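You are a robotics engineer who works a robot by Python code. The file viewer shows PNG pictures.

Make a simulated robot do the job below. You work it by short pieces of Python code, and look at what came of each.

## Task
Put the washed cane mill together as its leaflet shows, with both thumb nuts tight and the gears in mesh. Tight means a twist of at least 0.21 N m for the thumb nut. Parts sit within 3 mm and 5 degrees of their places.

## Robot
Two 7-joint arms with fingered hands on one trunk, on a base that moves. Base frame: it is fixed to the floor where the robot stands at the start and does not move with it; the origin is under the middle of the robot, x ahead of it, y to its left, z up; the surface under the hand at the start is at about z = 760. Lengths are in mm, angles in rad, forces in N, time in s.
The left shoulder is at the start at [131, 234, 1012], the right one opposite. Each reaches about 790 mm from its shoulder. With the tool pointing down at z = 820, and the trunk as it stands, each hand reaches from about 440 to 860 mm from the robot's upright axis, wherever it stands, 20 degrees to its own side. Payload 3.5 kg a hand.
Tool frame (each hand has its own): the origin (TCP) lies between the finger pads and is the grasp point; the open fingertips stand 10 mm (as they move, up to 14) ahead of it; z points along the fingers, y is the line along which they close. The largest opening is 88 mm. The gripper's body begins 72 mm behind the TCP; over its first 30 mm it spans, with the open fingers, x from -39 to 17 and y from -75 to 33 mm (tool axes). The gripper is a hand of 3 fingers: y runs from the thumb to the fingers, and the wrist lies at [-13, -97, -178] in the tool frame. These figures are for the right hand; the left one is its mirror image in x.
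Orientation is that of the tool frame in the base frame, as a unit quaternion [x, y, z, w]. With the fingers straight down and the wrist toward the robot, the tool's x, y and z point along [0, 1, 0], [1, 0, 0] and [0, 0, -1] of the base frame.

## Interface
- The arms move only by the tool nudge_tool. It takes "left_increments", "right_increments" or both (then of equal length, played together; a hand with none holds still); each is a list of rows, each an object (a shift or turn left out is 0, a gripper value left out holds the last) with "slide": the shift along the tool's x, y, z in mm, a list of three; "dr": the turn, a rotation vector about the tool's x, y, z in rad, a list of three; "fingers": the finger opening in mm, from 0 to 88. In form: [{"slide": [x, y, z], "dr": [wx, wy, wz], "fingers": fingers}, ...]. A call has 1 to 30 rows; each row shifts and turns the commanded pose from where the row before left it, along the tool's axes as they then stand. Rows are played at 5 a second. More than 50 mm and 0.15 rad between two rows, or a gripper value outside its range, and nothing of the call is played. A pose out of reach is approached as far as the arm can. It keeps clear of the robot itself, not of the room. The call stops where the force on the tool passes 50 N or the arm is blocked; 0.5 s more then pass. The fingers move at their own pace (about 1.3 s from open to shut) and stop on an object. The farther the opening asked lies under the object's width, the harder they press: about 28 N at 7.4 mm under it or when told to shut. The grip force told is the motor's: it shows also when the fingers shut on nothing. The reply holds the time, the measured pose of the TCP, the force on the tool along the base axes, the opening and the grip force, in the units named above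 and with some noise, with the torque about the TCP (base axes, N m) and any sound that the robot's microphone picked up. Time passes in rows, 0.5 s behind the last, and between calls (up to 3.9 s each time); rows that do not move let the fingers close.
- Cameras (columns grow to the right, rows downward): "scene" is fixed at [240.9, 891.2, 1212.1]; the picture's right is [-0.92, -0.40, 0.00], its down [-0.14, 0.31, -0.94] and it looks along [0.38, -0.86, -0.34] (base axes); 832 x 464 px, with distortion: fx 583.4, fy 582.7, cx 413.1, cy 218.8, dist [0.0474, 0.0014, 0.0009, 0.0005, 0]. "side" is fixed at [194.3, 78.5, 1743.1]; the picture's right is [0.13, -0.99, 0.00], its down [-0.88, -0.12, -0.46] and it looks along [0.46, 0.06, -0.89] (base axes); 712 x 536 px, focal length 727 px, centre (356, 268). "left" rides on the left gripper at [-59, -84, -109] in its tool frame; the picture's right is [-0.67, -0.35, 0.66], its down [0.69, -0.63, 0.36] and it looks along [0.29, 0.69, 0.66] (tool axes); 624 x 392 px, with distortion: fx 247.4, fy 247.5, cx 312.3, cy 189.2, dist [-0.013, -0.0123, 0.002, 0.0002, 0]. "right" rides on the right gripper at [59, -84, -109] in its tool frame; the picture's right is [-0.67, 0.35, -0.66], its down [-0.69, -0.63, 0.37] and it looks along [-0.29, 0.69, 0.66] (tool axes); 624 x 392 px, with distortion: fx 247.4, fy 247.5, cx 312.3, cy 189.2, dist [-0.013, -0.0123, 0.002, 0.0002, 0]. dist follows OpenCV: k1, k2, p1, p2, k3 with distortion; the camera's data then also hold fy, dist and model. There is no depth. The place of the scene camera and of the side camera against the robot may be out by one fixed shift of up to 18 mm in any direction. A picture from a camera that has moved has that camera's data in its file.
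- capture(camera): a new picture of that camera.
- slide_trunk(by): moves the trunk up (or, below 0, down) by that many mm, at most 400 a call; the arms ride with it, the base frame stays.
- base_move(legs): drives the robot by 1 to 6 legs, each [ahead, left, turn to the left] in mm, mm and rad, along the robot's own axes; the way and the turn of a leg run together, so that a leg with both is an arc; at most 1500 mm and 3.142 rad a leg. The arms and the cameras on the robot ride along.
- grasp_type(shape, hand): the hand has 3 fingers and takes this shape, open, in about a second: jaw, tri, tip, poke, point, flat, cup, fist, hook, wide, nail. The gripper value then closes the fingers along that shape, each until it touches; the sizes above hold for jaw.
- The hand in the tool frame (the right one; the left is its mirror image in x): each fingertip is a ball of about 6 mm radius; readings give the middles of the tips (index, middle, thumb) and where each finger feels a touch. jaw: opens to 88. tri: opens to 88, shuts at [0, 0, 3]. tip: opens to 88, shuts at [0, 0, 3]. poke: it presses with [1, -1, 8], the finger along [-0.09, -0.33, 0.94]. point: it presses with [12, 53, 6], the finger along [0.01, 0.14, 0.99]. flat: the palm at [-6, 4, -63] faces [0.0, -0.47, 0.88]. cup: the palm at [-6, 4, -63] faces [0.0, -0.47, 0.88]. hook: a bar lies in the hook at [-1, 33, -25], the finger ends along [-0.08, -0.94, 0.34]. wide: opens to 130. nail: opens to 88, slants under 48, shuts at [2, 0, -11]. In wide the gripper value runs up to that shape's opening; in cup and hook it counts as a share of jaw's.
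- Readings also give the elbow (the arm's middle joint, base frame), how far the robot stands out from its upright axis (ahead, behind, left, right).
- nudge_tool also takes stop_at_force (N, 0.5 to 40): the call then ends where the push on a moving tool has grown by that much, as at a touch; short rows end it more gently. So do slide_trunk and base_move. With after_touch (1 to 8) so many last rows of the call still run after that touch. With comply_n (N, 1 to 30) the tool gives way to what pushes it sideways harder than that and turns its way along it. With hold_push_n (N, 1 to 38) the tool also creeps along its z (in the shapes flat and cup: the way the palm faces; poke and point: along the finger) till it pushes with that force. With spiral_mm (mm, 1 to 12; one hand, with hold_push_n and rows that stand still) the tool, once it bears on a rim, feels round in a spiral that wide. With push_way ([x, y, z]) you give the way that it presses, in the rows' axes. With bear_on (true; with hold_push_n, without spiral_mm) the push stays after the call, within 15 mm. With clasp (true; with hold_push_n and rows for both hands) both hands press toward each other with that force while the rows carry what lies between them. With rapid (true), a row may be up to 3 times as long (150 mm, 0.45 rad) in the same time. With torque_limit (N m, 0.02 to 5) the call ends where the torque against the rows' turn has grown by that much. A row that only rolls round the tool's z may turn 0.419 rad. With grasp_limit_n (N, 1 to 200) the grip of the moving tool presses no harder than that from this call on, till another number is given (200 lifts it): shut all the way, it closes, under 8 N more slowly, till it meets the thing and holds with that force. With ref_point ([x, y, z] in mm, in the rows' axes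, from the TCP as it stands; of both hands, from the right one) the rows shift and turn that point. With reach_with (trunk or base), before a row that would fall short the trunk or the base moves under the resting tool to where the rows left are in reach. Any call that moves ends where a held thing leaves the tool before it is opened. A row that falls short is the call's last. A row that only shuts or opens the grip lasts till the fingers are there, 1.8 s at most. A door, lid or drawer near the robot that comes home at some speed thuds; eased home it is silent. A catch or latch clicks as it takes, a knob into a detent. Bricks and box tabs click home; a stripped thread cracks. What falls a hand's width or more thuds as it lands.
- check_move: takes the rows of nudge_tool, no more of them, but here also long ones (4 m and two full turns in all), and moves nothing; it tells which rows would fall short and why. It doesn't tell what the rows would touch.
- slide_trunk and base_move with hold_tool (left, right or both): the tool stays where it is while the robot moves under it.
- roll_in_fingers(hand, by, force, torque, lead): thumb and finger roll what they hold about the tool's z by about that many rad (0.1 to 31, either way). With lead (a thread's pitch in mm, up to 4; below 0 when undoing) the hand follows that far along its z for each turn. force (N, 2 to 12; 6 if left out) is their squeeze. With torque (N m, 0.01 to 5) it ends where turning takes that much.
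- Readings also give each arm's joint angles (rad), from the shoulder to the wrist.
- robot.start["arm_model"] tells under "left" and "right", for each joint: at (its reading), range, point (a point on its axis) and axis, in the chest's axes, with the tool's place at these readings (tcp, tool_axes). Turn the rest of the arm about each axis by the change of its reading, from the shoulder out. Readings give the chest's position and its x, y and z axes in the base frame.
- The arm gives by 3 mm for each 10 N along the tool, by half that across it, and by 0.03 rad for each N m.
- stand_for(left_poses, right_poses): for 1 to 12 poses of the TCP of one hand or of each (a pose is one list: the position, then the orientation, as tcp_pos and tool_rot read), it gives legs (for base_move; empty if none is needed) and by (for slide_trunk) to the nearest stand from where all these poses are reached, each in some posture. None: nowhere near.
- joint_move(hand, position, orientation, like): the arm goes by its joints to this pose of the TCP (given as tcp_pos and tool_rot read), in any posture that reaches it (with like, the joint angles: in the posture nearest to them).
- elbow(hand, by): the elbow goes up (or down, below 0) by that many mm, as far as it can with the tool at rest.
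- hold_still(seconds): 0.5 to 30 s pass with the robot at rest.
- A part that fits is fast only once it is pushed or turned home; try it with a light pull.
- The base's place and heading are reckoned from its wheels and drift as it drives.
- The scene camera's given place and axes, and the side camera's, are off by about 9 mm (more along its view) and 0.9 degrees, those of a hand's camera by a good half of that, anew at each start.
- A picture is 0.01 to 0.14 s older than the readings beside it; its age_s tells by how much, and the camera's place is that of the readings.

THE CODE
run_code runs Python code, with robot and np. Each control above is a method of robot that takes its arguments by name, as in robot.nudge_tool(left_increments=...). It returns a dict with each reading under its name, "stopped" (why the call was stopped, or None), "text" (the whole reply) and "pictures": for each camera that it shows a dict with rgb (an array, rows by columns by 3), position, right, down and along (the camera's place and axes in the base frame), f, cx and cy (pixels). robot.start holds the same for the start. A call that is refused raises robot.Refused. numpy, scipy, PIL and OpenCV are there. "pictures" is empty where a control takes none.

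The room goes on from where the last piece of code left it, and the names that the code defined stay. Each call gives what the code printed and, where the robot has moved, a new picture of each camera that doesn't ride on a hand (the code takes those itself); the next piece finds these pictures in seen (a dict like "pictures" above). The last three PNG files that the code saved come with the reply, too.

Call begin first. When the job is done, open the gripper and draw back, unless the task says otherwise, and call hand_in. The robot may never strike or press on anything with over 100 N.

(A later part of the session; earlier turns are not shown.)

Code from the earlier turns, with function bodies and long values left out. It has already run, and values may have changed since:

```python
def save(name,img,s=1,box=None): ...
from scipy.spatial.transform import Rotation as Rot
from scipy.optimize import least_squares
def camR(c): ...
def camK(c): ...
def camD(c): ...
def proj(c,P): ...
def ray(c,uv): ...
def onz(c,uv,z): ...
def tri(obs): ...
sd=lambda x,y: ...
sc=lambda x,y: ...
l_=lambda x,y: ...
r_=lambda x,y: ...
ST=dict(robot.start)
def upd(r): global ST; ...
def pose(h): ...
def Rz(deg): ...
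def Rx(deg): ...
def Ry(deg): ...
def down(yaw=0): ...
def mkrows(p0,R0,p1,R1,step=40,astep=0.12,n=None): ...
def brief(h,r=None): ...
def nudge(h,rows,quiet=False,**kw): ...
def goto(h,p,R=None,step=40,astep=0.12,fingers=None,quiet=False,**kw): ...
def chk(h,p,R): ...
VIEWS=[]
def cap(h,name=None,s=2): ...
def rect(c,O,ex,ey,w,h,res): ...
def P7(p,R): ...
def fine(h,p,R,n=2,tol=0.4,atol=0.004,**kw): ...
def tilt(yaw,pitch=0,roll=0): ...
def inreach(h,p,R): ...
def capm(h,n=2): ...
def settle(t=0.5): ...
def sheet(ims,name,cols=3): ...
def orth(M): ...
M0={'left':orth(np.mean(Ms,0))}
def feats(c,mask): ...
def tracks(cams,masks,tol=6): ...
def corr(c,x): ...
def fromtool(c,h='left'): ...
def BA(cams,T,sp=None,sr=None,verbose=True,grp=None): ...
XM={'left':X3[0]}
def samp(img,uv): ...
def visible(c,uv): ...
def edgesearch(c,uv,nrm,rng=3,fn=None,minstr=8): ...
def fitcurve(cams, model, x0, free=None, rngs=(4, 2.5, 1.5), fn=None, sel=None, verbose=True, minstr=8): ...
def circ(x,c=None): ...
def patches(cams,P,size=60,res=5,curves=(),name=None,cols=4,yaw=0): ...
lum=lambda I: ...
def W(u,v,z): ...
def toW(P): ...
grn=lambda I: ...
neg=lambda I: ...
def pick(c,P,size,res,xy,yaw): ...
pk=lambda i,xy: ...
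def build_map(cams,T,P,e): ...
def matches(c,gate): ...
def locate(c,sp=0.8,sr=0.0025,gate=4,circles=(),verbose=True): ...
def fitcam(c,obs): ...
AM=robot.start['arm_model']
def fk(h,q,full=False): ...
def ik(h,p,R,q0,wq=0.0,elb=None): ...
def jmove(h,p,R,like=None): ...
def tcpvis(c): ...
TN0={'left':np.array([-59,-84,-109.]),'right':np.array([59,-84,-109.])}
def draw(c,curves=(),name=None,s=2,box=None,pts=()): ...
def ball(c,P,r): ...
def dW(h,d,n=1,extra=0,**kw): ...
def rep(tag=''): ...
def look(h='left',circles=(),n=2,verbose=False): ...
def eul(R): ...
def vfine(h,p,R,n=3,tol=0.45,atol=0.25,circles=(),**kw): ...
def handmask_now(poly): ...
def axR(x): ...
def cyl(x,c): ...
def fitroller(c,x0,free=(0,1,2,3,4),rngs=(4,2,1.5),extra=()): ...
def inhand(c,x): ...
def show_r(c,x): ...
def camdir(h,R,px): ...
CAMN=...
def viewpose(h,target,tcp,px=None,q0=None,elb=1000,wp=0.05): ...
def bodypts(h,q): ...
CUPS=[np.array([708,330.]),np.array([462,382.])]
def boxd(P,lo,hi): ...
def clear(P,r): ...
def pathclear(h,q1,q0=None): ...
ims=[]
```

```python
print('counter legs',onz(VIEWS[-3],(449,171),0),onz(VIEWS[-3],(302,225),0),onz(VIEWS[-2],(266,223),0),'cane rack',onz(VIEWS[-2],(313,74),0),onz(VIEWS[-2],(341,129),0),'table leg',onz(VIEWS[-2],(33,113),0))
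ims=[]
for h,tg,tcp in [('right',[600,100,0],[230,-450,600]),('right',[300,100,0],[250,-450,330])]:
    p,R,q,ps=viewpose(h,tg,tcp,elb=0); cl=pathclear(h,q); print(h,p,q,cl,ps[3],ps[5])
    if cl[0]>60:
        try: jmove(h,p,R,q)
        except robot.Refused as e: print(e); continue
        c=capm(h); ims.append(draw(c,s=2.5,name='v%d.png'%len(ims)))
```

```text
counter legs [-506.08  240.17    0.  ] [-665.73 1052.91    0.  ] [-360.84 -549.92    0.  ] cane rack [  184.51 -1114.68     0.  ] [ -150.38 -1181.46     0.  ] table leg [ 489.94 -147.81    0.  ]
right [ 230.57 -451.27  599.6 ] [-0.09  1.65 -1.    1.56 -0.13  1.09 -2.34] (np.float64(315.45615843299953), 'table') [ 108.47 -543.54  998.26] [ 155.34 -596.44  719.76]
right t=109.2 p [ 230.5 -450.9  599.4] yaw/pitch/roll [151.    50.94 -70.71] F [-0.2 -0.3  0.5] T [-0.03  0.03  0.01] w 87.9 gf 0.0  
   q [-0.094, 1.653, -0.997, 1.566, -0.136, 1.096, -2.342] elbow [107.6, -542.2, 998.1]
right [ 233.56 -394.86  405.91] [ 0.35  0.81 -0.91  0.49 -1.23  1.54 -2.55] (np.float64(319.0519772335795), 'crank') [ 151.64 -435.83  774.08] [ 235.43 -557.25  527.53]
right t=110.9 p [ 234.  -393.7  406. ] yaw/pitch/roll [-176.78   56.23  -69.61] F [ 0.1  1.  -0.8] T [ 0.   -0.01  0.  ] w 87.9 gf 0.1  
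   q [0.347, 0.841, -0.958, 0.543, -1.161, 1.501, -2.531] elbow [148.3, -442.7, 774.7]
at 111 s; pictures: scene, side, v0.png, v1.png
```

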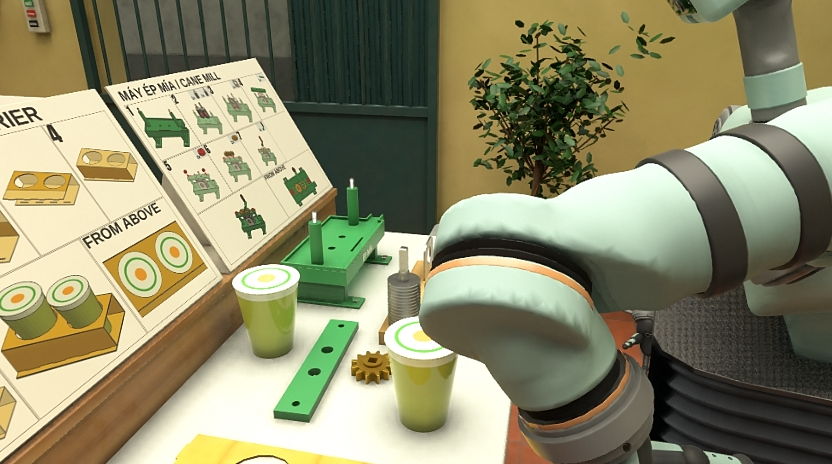

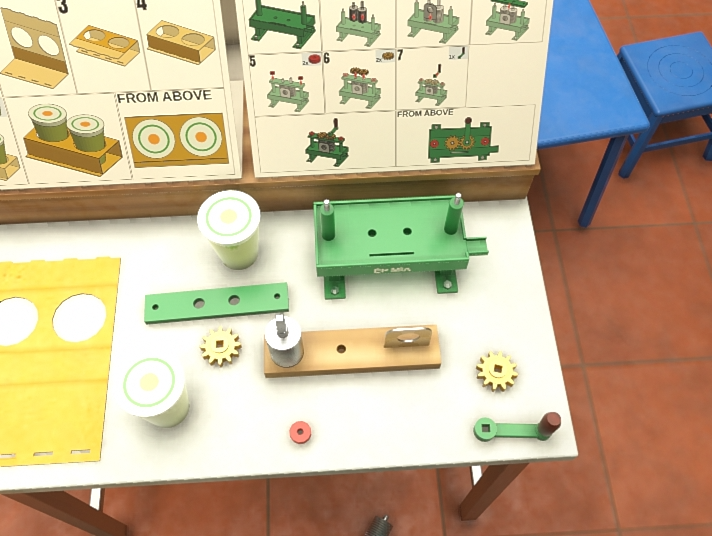

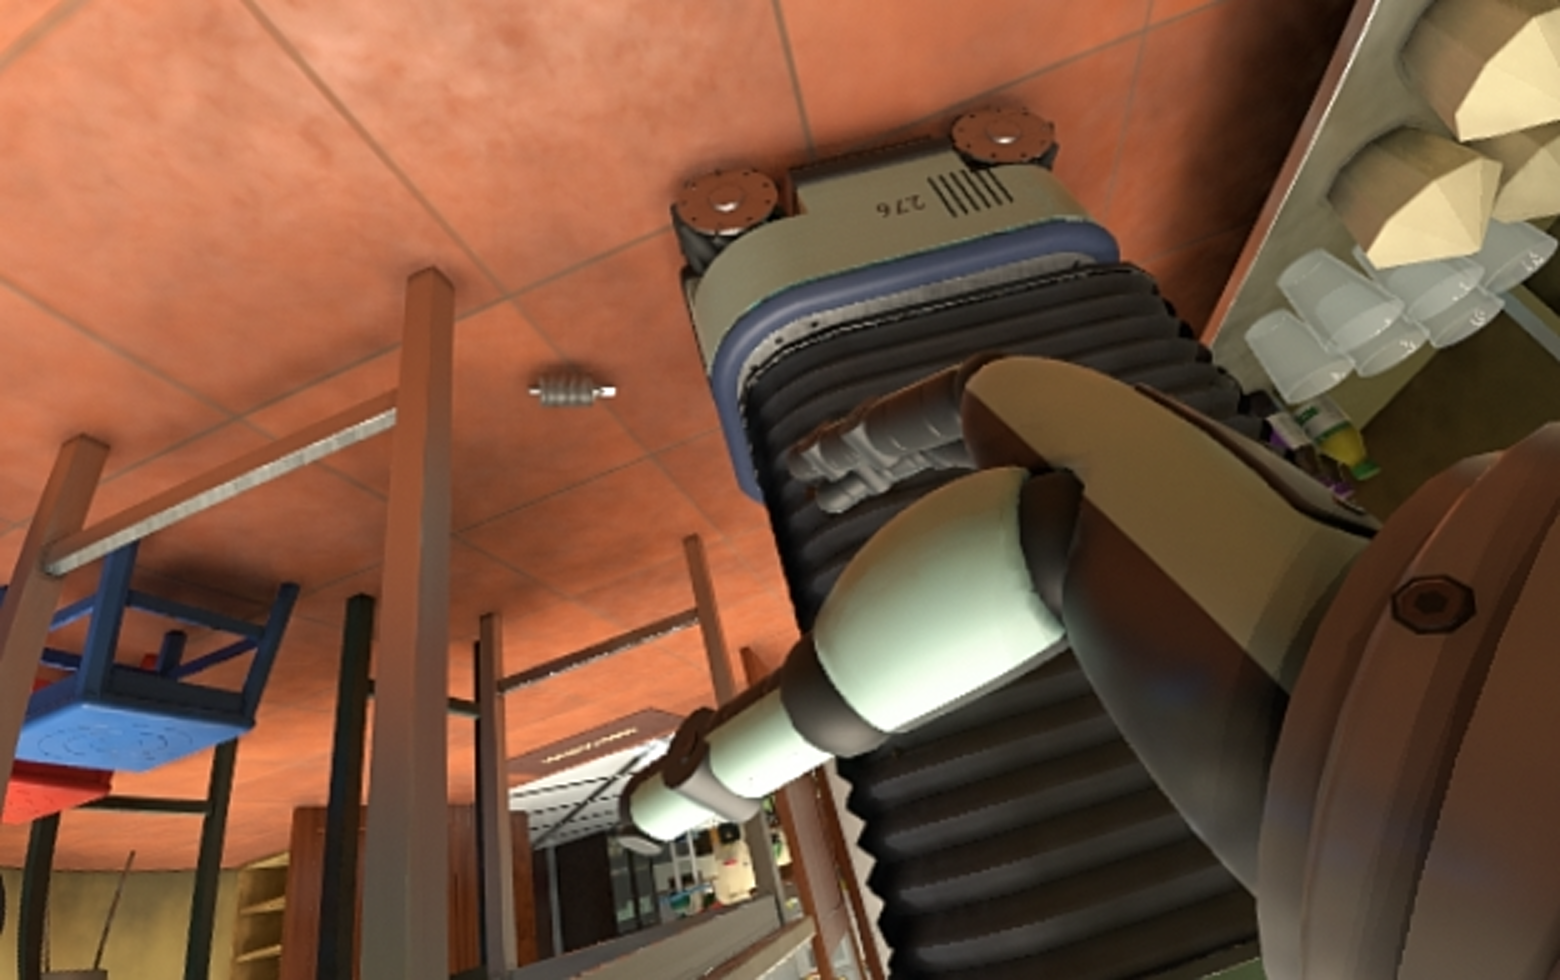

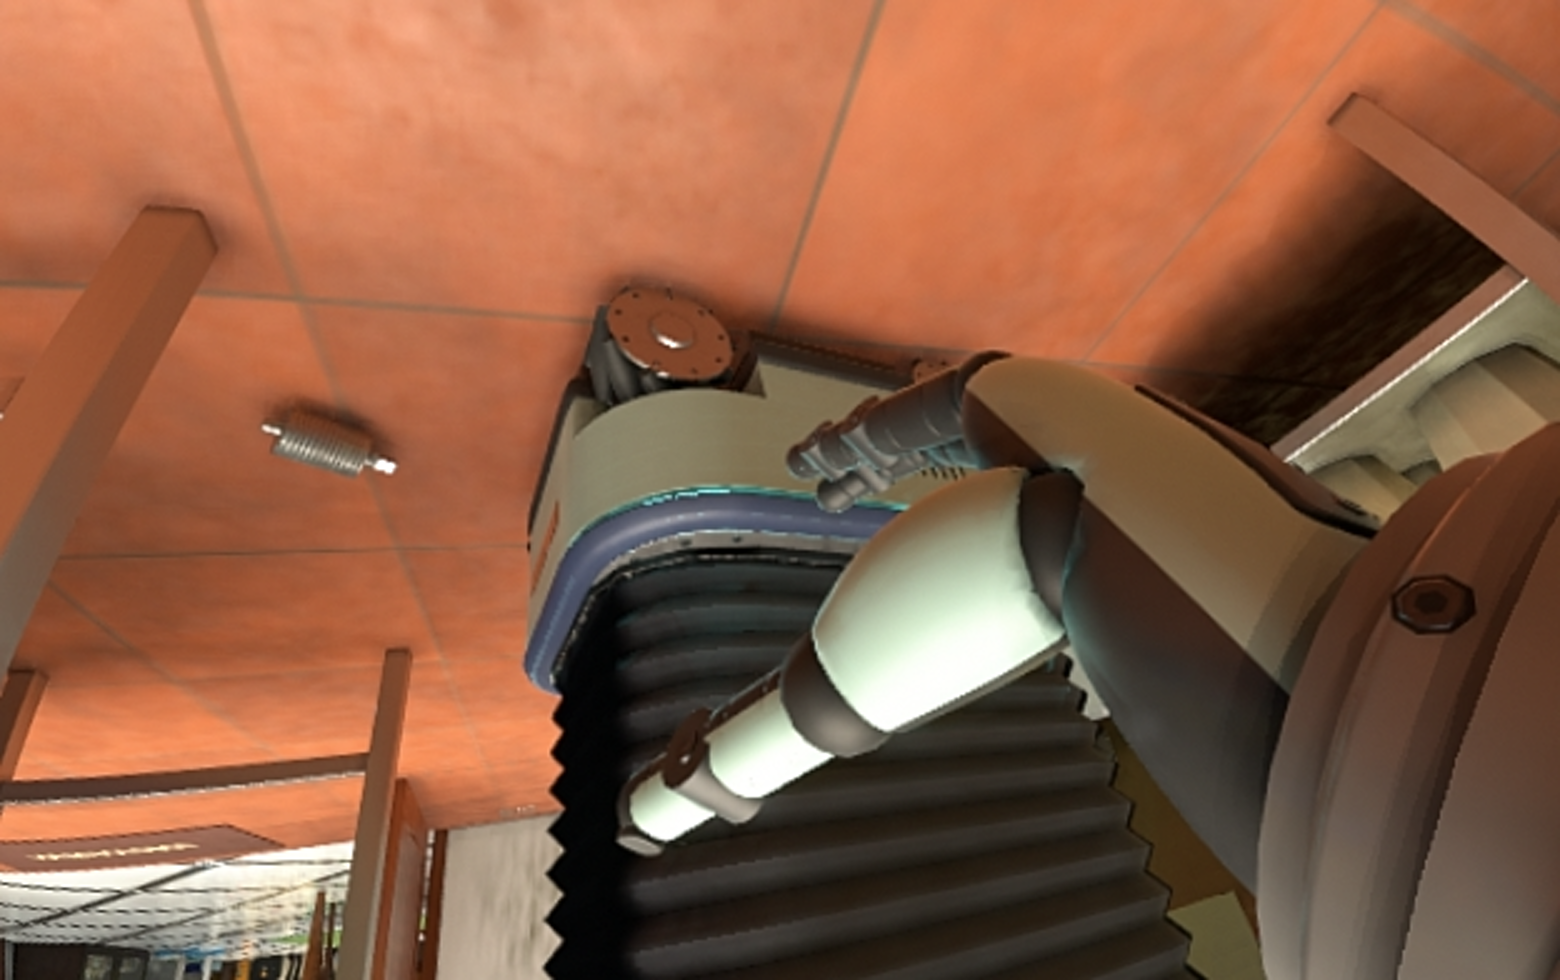

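```python
cA,cB=[corr(VIEWS[i],XM['right']) for i in(-2,-1)]
f25=lambda x,y:((x+.5)/2.5-.5,(y+.5)/2.5-.5)
print('pin',tri([(cA,f25(530,391)),(cB,f25(263,427))]),'shaft',tri([(cA,f25(615,391)),(cB,f25(397,466))]))
r=upd(robot.slide_trunk(by=-110)); print(r['text'])
def lowest(h,pt,q0):
    lo,hi=np.array(AM[h]['range']).T
    from scipy.optimize import minimize
    def f(q):
        p,R=fk(h,q);return (p+R@pt)[2]
    s=minimize(f,q0,bounds=list(zip(lo+.01,hi-.01)));p,R=fk(h,s.x);return s.fun,s.x,p+R@pt
for pt in ([0,0,0],[12,53,6],[0,89,-16]):
    print(pt,lowest('right',np.array(pt,float),np.array([0.3,0.3,-1,0.2,-1,0.3,-1.])))
```

```text
pin (array([467.72,  42.73,  31.36]), [0.7, 0.7]) shaft (array([363.14,  96.81,  20.72]), [2.0, 2.0])
time_s: 112.7
left_tcp_pos: [174.4, 621.4, 843.8]
left_tool_rot: [0.363, 0.742, -0.431, -0.363]
left_ft_force: [-0.5, -0.3, 0.6]
left_torque: [-0.03, 0.0, 0.0]
left_grip_width: 69.1
left_finger_force: 0.0
left_shape: tri
left_fingertips: [[-7.1, 41.7, 2.8], [7.5, 41.5, 2.8], [0.2, -42.1, 2.1]]
left_joint angles: [1.44, 2.567, -1.447, 1.545, 2.82, -2.381, 0.764]
left_elbow: [90.3, 469.3, 1042.8]
right_tcp_pos: [233.0, -394.7, 304.4]
right_tool_rot: [0.711, -0.302, -0.1, -0.627]
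right_ft_force: [0.2, -0.2, 0.9]
right_torque: [0.05, -0.01, -0.03]
right_grip_width: 87.9
right_finger_force: 0.1
right_shape: jaw
right_fingertips: [[5.6, 49.1, 2.2], [-9.0, 50.4, 2.7], [-0.2, -50.4, 1.3]]
right_joint angles: [0.223, 1.054, -0.752, 0.997, -1.112, 1.299, -2.389]
right_elbow: [145.0, -487.8, 694.2]
right hand out of reach, approached as far as the arm can: row 1
trunk travel left (down, up): [0.0, 455.0]
robot x, y, heading: [-1.3, -1.0, 0.001]
stands out: [386.0, 252.0, 717.0, 619.0]
chest position: [127.0, 0.1, 883.7]
chest axes: [[0.8576, 0.0, -0.5143], [0.0, 1.0, 0.0], [0.5143, 0.0, 0.8576]]
[0, 0, 0] (np.float64(69.83103541710238), array([ 0.56,  0.14, -1.6 ,  0.2 ,  1.85,  0.18, -1.09]), array([ 168.07, -240.17,   69.83]))
[12, 53, 6] (np.float64(34.28232750858404), array([ 0.56,  0.14, -1.59,  0.2 , -1.09,  0.02, -1.  ]), array([ 168.07, -240.17,   34.28]))
[0, 89, -16] (np.float64(25.967132501718233), array([ 0.56,  0.14, -1.6 ,  0.2 , -2.85, -0.13,  0.16]), array([ 168.07, -240.17,   25.97]))
at 113 s; pictures: scene, side
```

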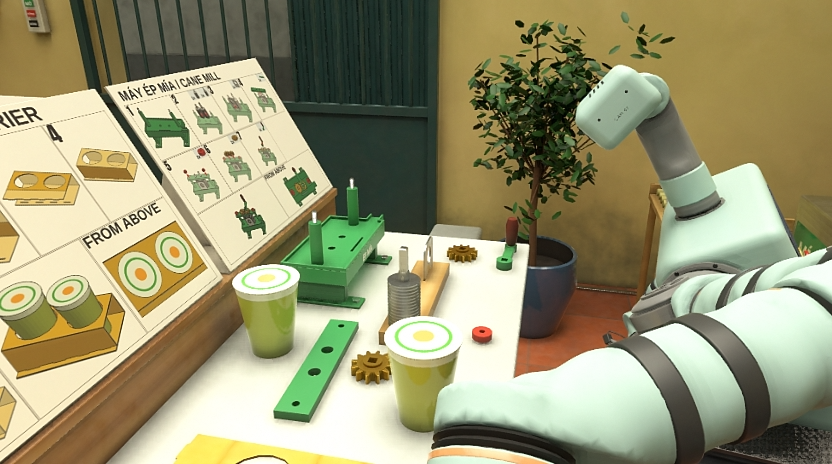

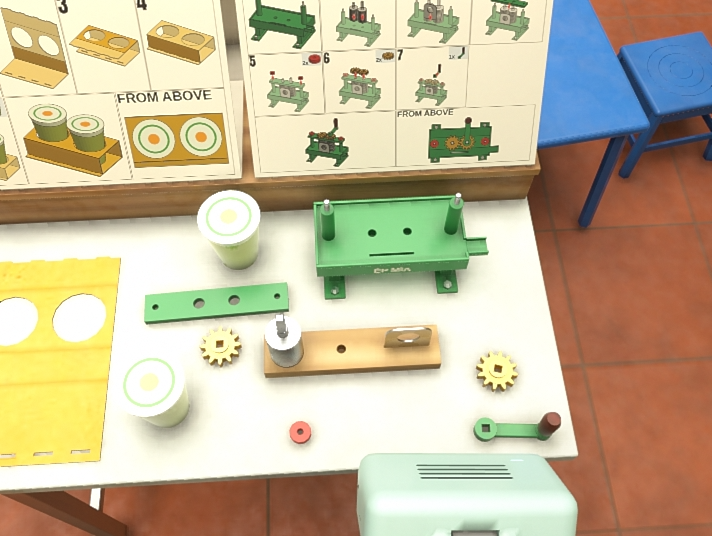

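```python
def lowpose(h,xy,pt=(0,0,0),q0=None,Rwant=None,qmin4=0.12):
    lo,hi=np.array(AM[h]['range']).T; lo=lo+0.05;hi=hi-0.05; lo[3]=qmin4; pt=np.array(pt,float)
    def f(q):
        p,R=fk(h,q);P=p+R@pt
        r=[(P[:2]-xy)*1.0,[P[2]*0.1+5]]
        if Rwant is not None: r.append(Rot.from_matrix(orth(Rwant.T@R)).as_rotvec()*100)
        return np.concatenate(r+[0.1*(q-q0)])
    q=least_squares(f,np.clip(q0,lo+.01,hi-.01),bounds=(lo,hi)).x;p,R=fk(h,q);return p,orth(R),q
q0=np.array([0.5,0.3,-1,0.2,-1,0.1,-1.])
for xy in [(170,-400),(170,-340),(170,-300),(280,-330),(300,-280),(340,-240),(340,-120)]:
    p,R,q=lowpose('right',np.array(xy,float),q0=q0)
    out=[]
    for dz in (0,10,25,50):
        t=robot.check_move(right_increments=mkrows(*pose('right'),p+[0,0,dz],R,400,3))['text'].split('\n')[0]
        out.append((dz,t[:300]))
    print(xy,p,q); [print('    ',o) for o in out]
```

```text
(170, -400) [ 170.   -399.72   86.06] [ 0.51  0.34 -1.4   0.2  -0.52  0.07 -0.11]
     (0, 'every row is in reach')
     (10, 'every row is in reach')
     (25, 'every row is in reach')
     (50, 'every row is in reach')
(170, -340) [ 170.   -339.84   76.14] [ 0.52  0.26 -1.39  0.2  -0.71  0.08 -0.01]
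     (0, 'every row is in reach')
     (10, 'every row is in reach')
     (25, 'every row is in reach')
     (50, 'every row is in reach')
(170, -300) [ 170.   -299.91   72.1 ] [ 0.53  0.21 -1.41  0.2  -0.63  0.08 -0.06]
     (0, 'every row is in reach')
     (10, 'every row is in reach')
     (25, 'every row is in reach')
     (50, 'every row is in reach')
(280, -330) [ 279.81 -329.85   82.76] [ 0.66  0.27 -1.36  0.2  -0.55  0.08 -0.1 ]
     (0, 'every row is in reach')
     (10, 'every row is in reach')
     (25, 'every row is in reach')
     (50, 'every row is in reach')
(300, -280) [ 299.78 -279.93   81.63] [ 0.69  0.22 -1.35  0.2  -0.74  0.08  0.01]
     (0, 'every row is in reach')
     (10, 'every row is in reach')
     (25, 'every row is in reach')
     (50, 'every row is in reach')
(340, -240) [ 339.7  -240.     88.18] [ 0.75  0.18 -1.33  0.2  -0.77  0.08  0.02]
     (0, 'every row is in reach')
     (10, 'every row is in reach')
     (25, 'every row is in reach')
     (50, 'every row is in reach')
(340, -120) [ 339.68 -120.23   97.38] [ 0.8   0.03 -1.49  0.2  -0.6   0.08 -0.07]
     (0, "right hand would fall short: row 1 (row 1: the arm would meet the robot's body; short by 149.0 mm and 0.733 rad; another posture of the arm reaches the last pose; with reach_with the robot looks for a place from which the rows are in reach)")
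     (10, "right hand would fall short: row 1 (row 1: the arm would meet the robot's body; short by 146.0 mm and 0.733 rad; another posture of the arm reaches the last pose; with reach_with the robot looks for a place from which the rows are in reach)")
     (25, "right hand would fall short: row 1 (row 1: the arm would meet the robot's body; short by 143.0 mm and 0.733 rad; another posture of the arm reaches the last pose; with reach_with the robot looks for a place from which the rows are in reach)")
     (50, "right hand would fall short: row 1 (row 1: the arm would meet the robot's body; short by 138.0 mm and 0.733 rad; another posture of the arm reaches the last pose; with reach_with the robot looks for a place from which the rows are in reach)")
at 113 s; pictures: scene, side
```

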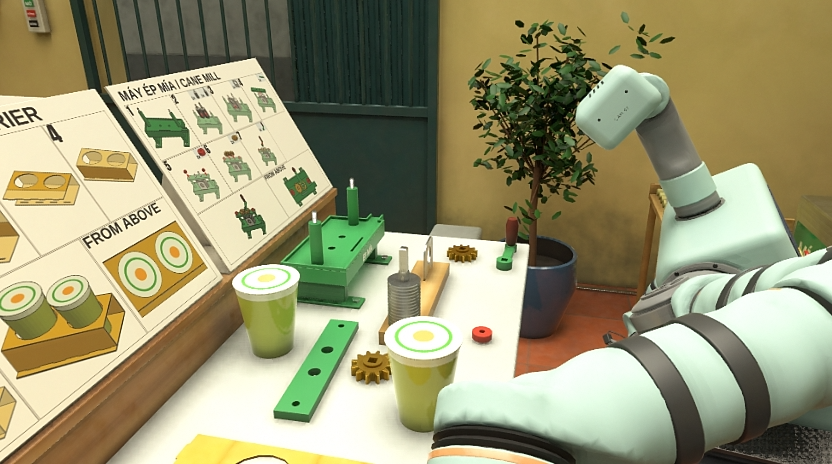

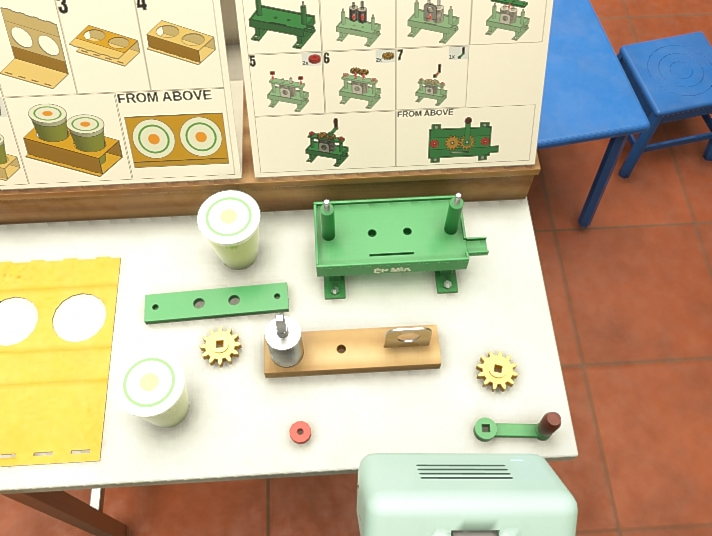

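```python
p,R,q=lowpose('right',np.array([170,-310.]),q0=q0)
for dz in (-5,-10,-20,-45):
    print(dz,robot.check_move(right_increments=mkrows(*pose('right'),p+[0,0,dz],R,400,3))['text'].split('\n')[0][:300])
pv,Rv_,qv,ps=viewpose('right',[50,0,0],[180,-480,150],elb=0,wp=0.2); print(pv,qv,pv+Rv_@TN0['right'])
jmove('right',pv,Rv_,qv); c=capm('right'); draw(c,s=2.5,name='v0.png')
```

```text
-5 right hand would fall short: row 1 (row 1: the arm is stretched; short by 4.0 mm and 0.017 rad; no clear posture reaches the last pose from here; with reach_with the robot looks for a place from which the rows are in reach)
-10 right hand would fall short: row 1 (row 1: the arm is stretched; short by 9.0 mm and 0.07 rad; no clear posture reaches the last pose from here; with reach_with the robot looks for a place from which the rows are in reach)
-20 right hand would fall short: row 1 (row 1: the arm is stretched; short by 21.0 mm and 0.157 rad; no clear posture reaches the last pose from here; with reach_with the robot looks for a place from which the rows are in reach)
-45 right hand would fall short: row 1 (row 1: the arm is stretched; short by 57.0 mm and 0.401 rad; no clear posture reaches the last pose from here; with reach_with the robot looks for a place from which the rows are in reach)
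[ 175.14 -447.55  198.18] [ 0.48  0.75 -0.86  0.42 -1.54  1.08 -3.  ] [ 279.66 -466.45  303.72]
right t=114.0 p [ 175.3 -449.1  197.4] yaw/pitch/roll [-94.35  58.8  -30.24] F [-0.1  0.4  0.1] T [ 0.01 -0.03  0.  ] w 87.9 gf 0.0  
   q [0.478, 0.782, -0.949, 0.45, -1.443, 1.056, -2.997] elbow [189.7, -426.0, 622.7]
at 114 s; pictures: scene, side, v0.png
```

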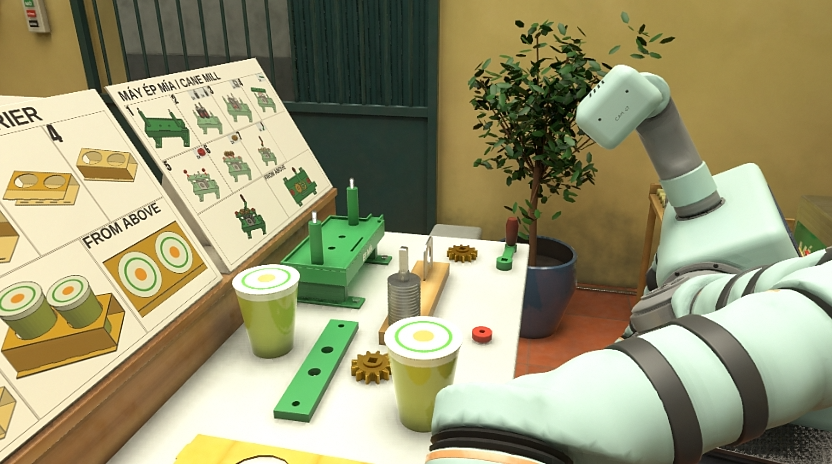

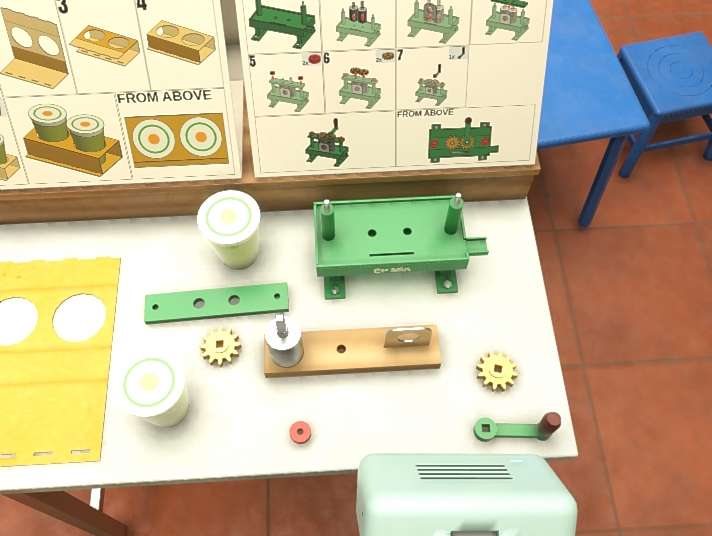

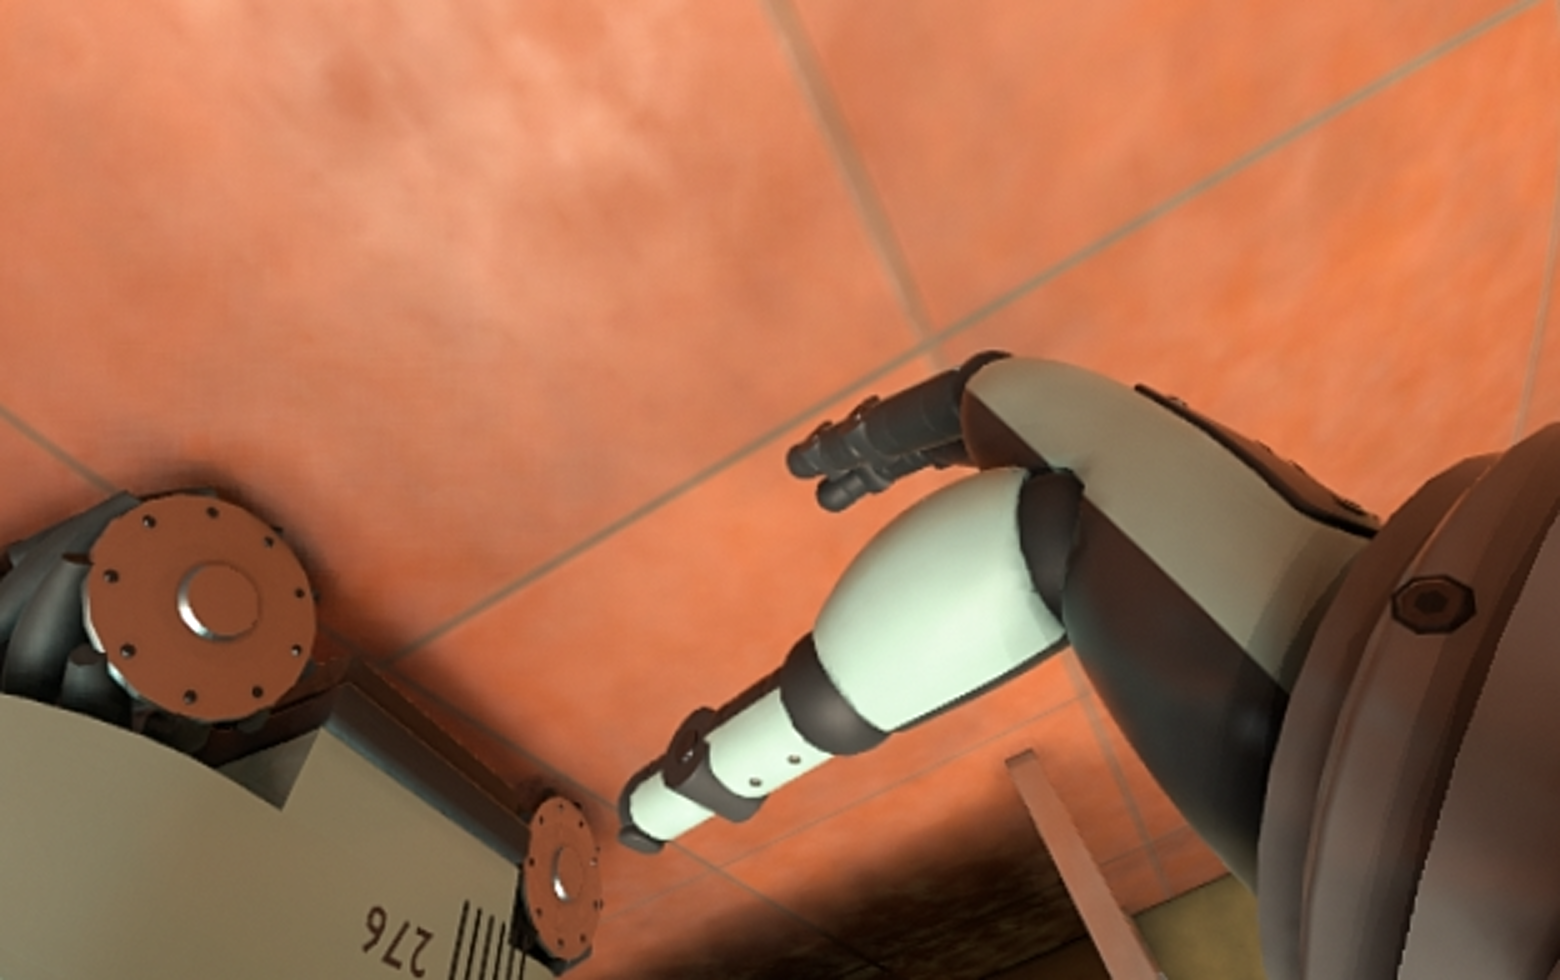

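```python
r=upd(robot.slide_trunk(by=110)); print(ST['chest position'],ST['trunk travel left (down, up)'],ST['stands out'])
p,R,q,ps=viewpose('right',[200,0,0],[230,-420,450],elb=0,q0=np.array([0.347,0.841,-0.958,0.543,-1.161,1.501,-2.531])); jmove('right',p,R,q)
def bmove(legs,**kw):
    r=upd(robot.base_move(legs=[[float(x) for x in l] for l in legs],**kw)); print('base',ST['robot x, y, heading'],'stop',r['stopped'],ST['stands out'])
    for ln in r['text'].split('\n'):
        if any(w in ln.lower() for w in('heard','bump','short')): print('   >>',ln)
    return r
bmove([[-130,-30,0]])
c=capm('right'); draw(c,s=2.5,name='v0.png')
```

```text
[65.0, 1.0, 1021.4] [-110.0, 345.0] [363.0, 240.0, 718.0, 590.0]
right t=117.0 p [ 229.3 -421.2  449.3] yaw/pitch/roll [-162.28   51.9   -63.7 ] F [-0.1 -0.1  0. ] T [-0.03  0.01 -0.01] w 87.9 gf 0.1  
   q [0.335, 1.026, -0.979, 0.812, -1.312, 1.473, -2.374] elbow [148.0, -482.0, 826.7]
base [-129.8, -32.8, -0.003] stop None [356.0, 260.0, 717.0, 630.0]
at 119 s; pictures: scene, side, v0.png
```

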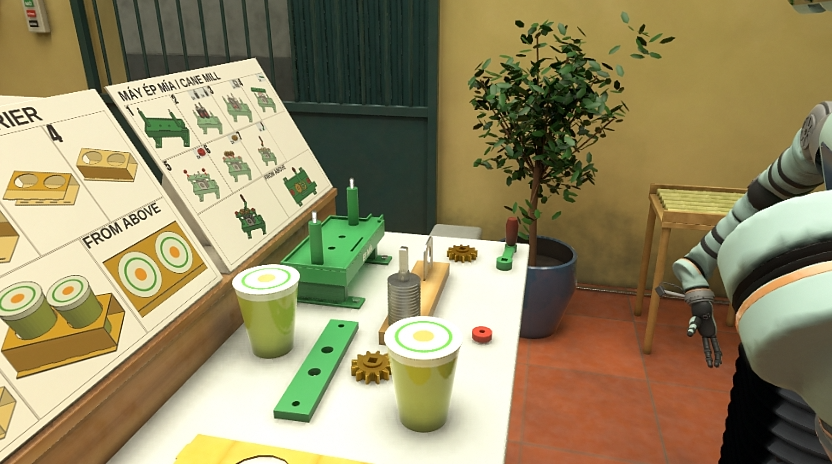

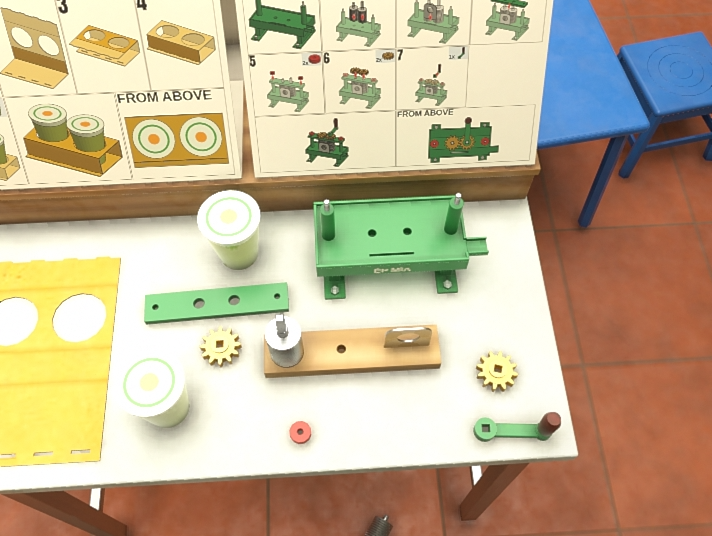

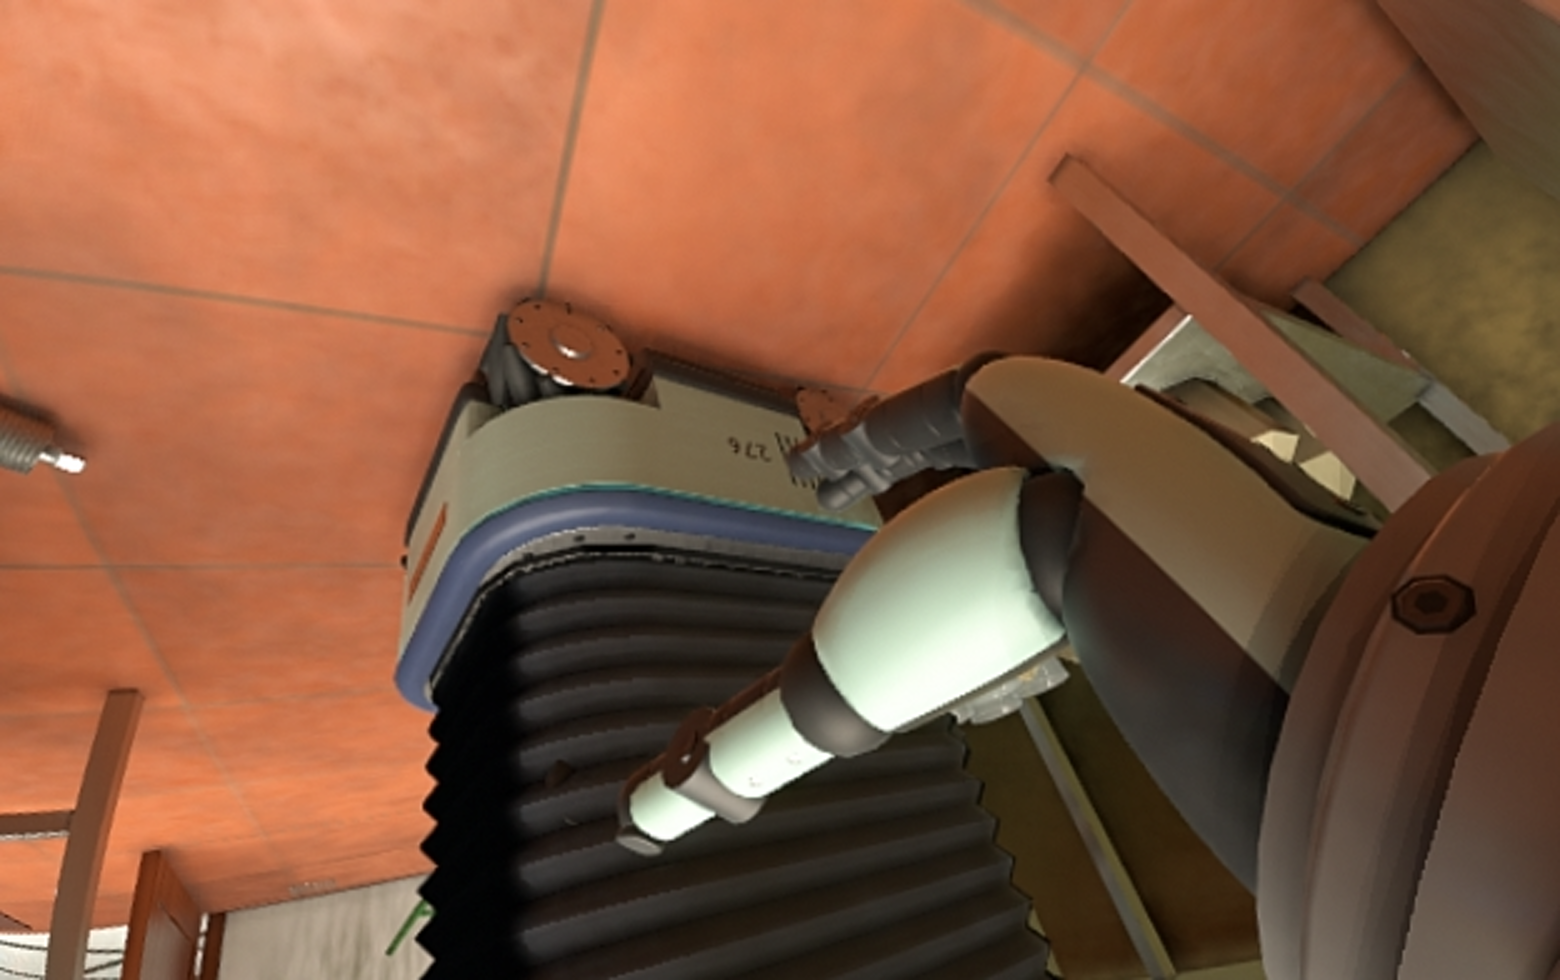

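```python
cL=[v for v in VIEWS if v['cam']=='left'][-1]; print('door',onz(cL,(122,79),0))
p,R,q,ps=viewpose('left',[500,200,0],[150,330,650],elb=0,q0=np.array([0.347,0.841,-0.958,1.2,1.161,-1.501,2.0])); print(p,q,ps[3],ps[5],pathclear('left',q))
if pathclear('left',q)[0]>60: jmove('left',p,R,q)
c=capm('left'); draw(c,s=2.5,name='v0.png')
bmove([[-40,560,0]])
c=capm('right'); draw(c,s=2.5,name='v1.png')
c=capm('left'); draw(c,s=2.5,name='v2.png')
```

```text
door [ 342.45 1504.77    0.  ]
[158.89 357.51 630.29] [-0.55  0.96  0.25  2.17  1.45 -1.19  2.52] [-180.7   453.6   906.75] [ 87.69 419.8  809.83] (np.float64(83.8879360358566), 'table')
left t=121.1 p [159.5 357.2 630.1] yaw/pitch/roll [110.88  54.18 -10.06] F [ 0.7 -0.1  0.1] T [ 0.    0.   -0.02] w 69.2 gf 0.0  
   q [-0.588, 1.009, 0.258, 2.196, 1.442, -1.131, 2.531] elbow [-179.2, 462.2, 916.9]
base [-169.9, 537.6, 0.003] stop None [351.0, 256.0, 562.0, 630.0]
at 125 s; pictures: scene, side, v0.png, v1.png, v2.png
```

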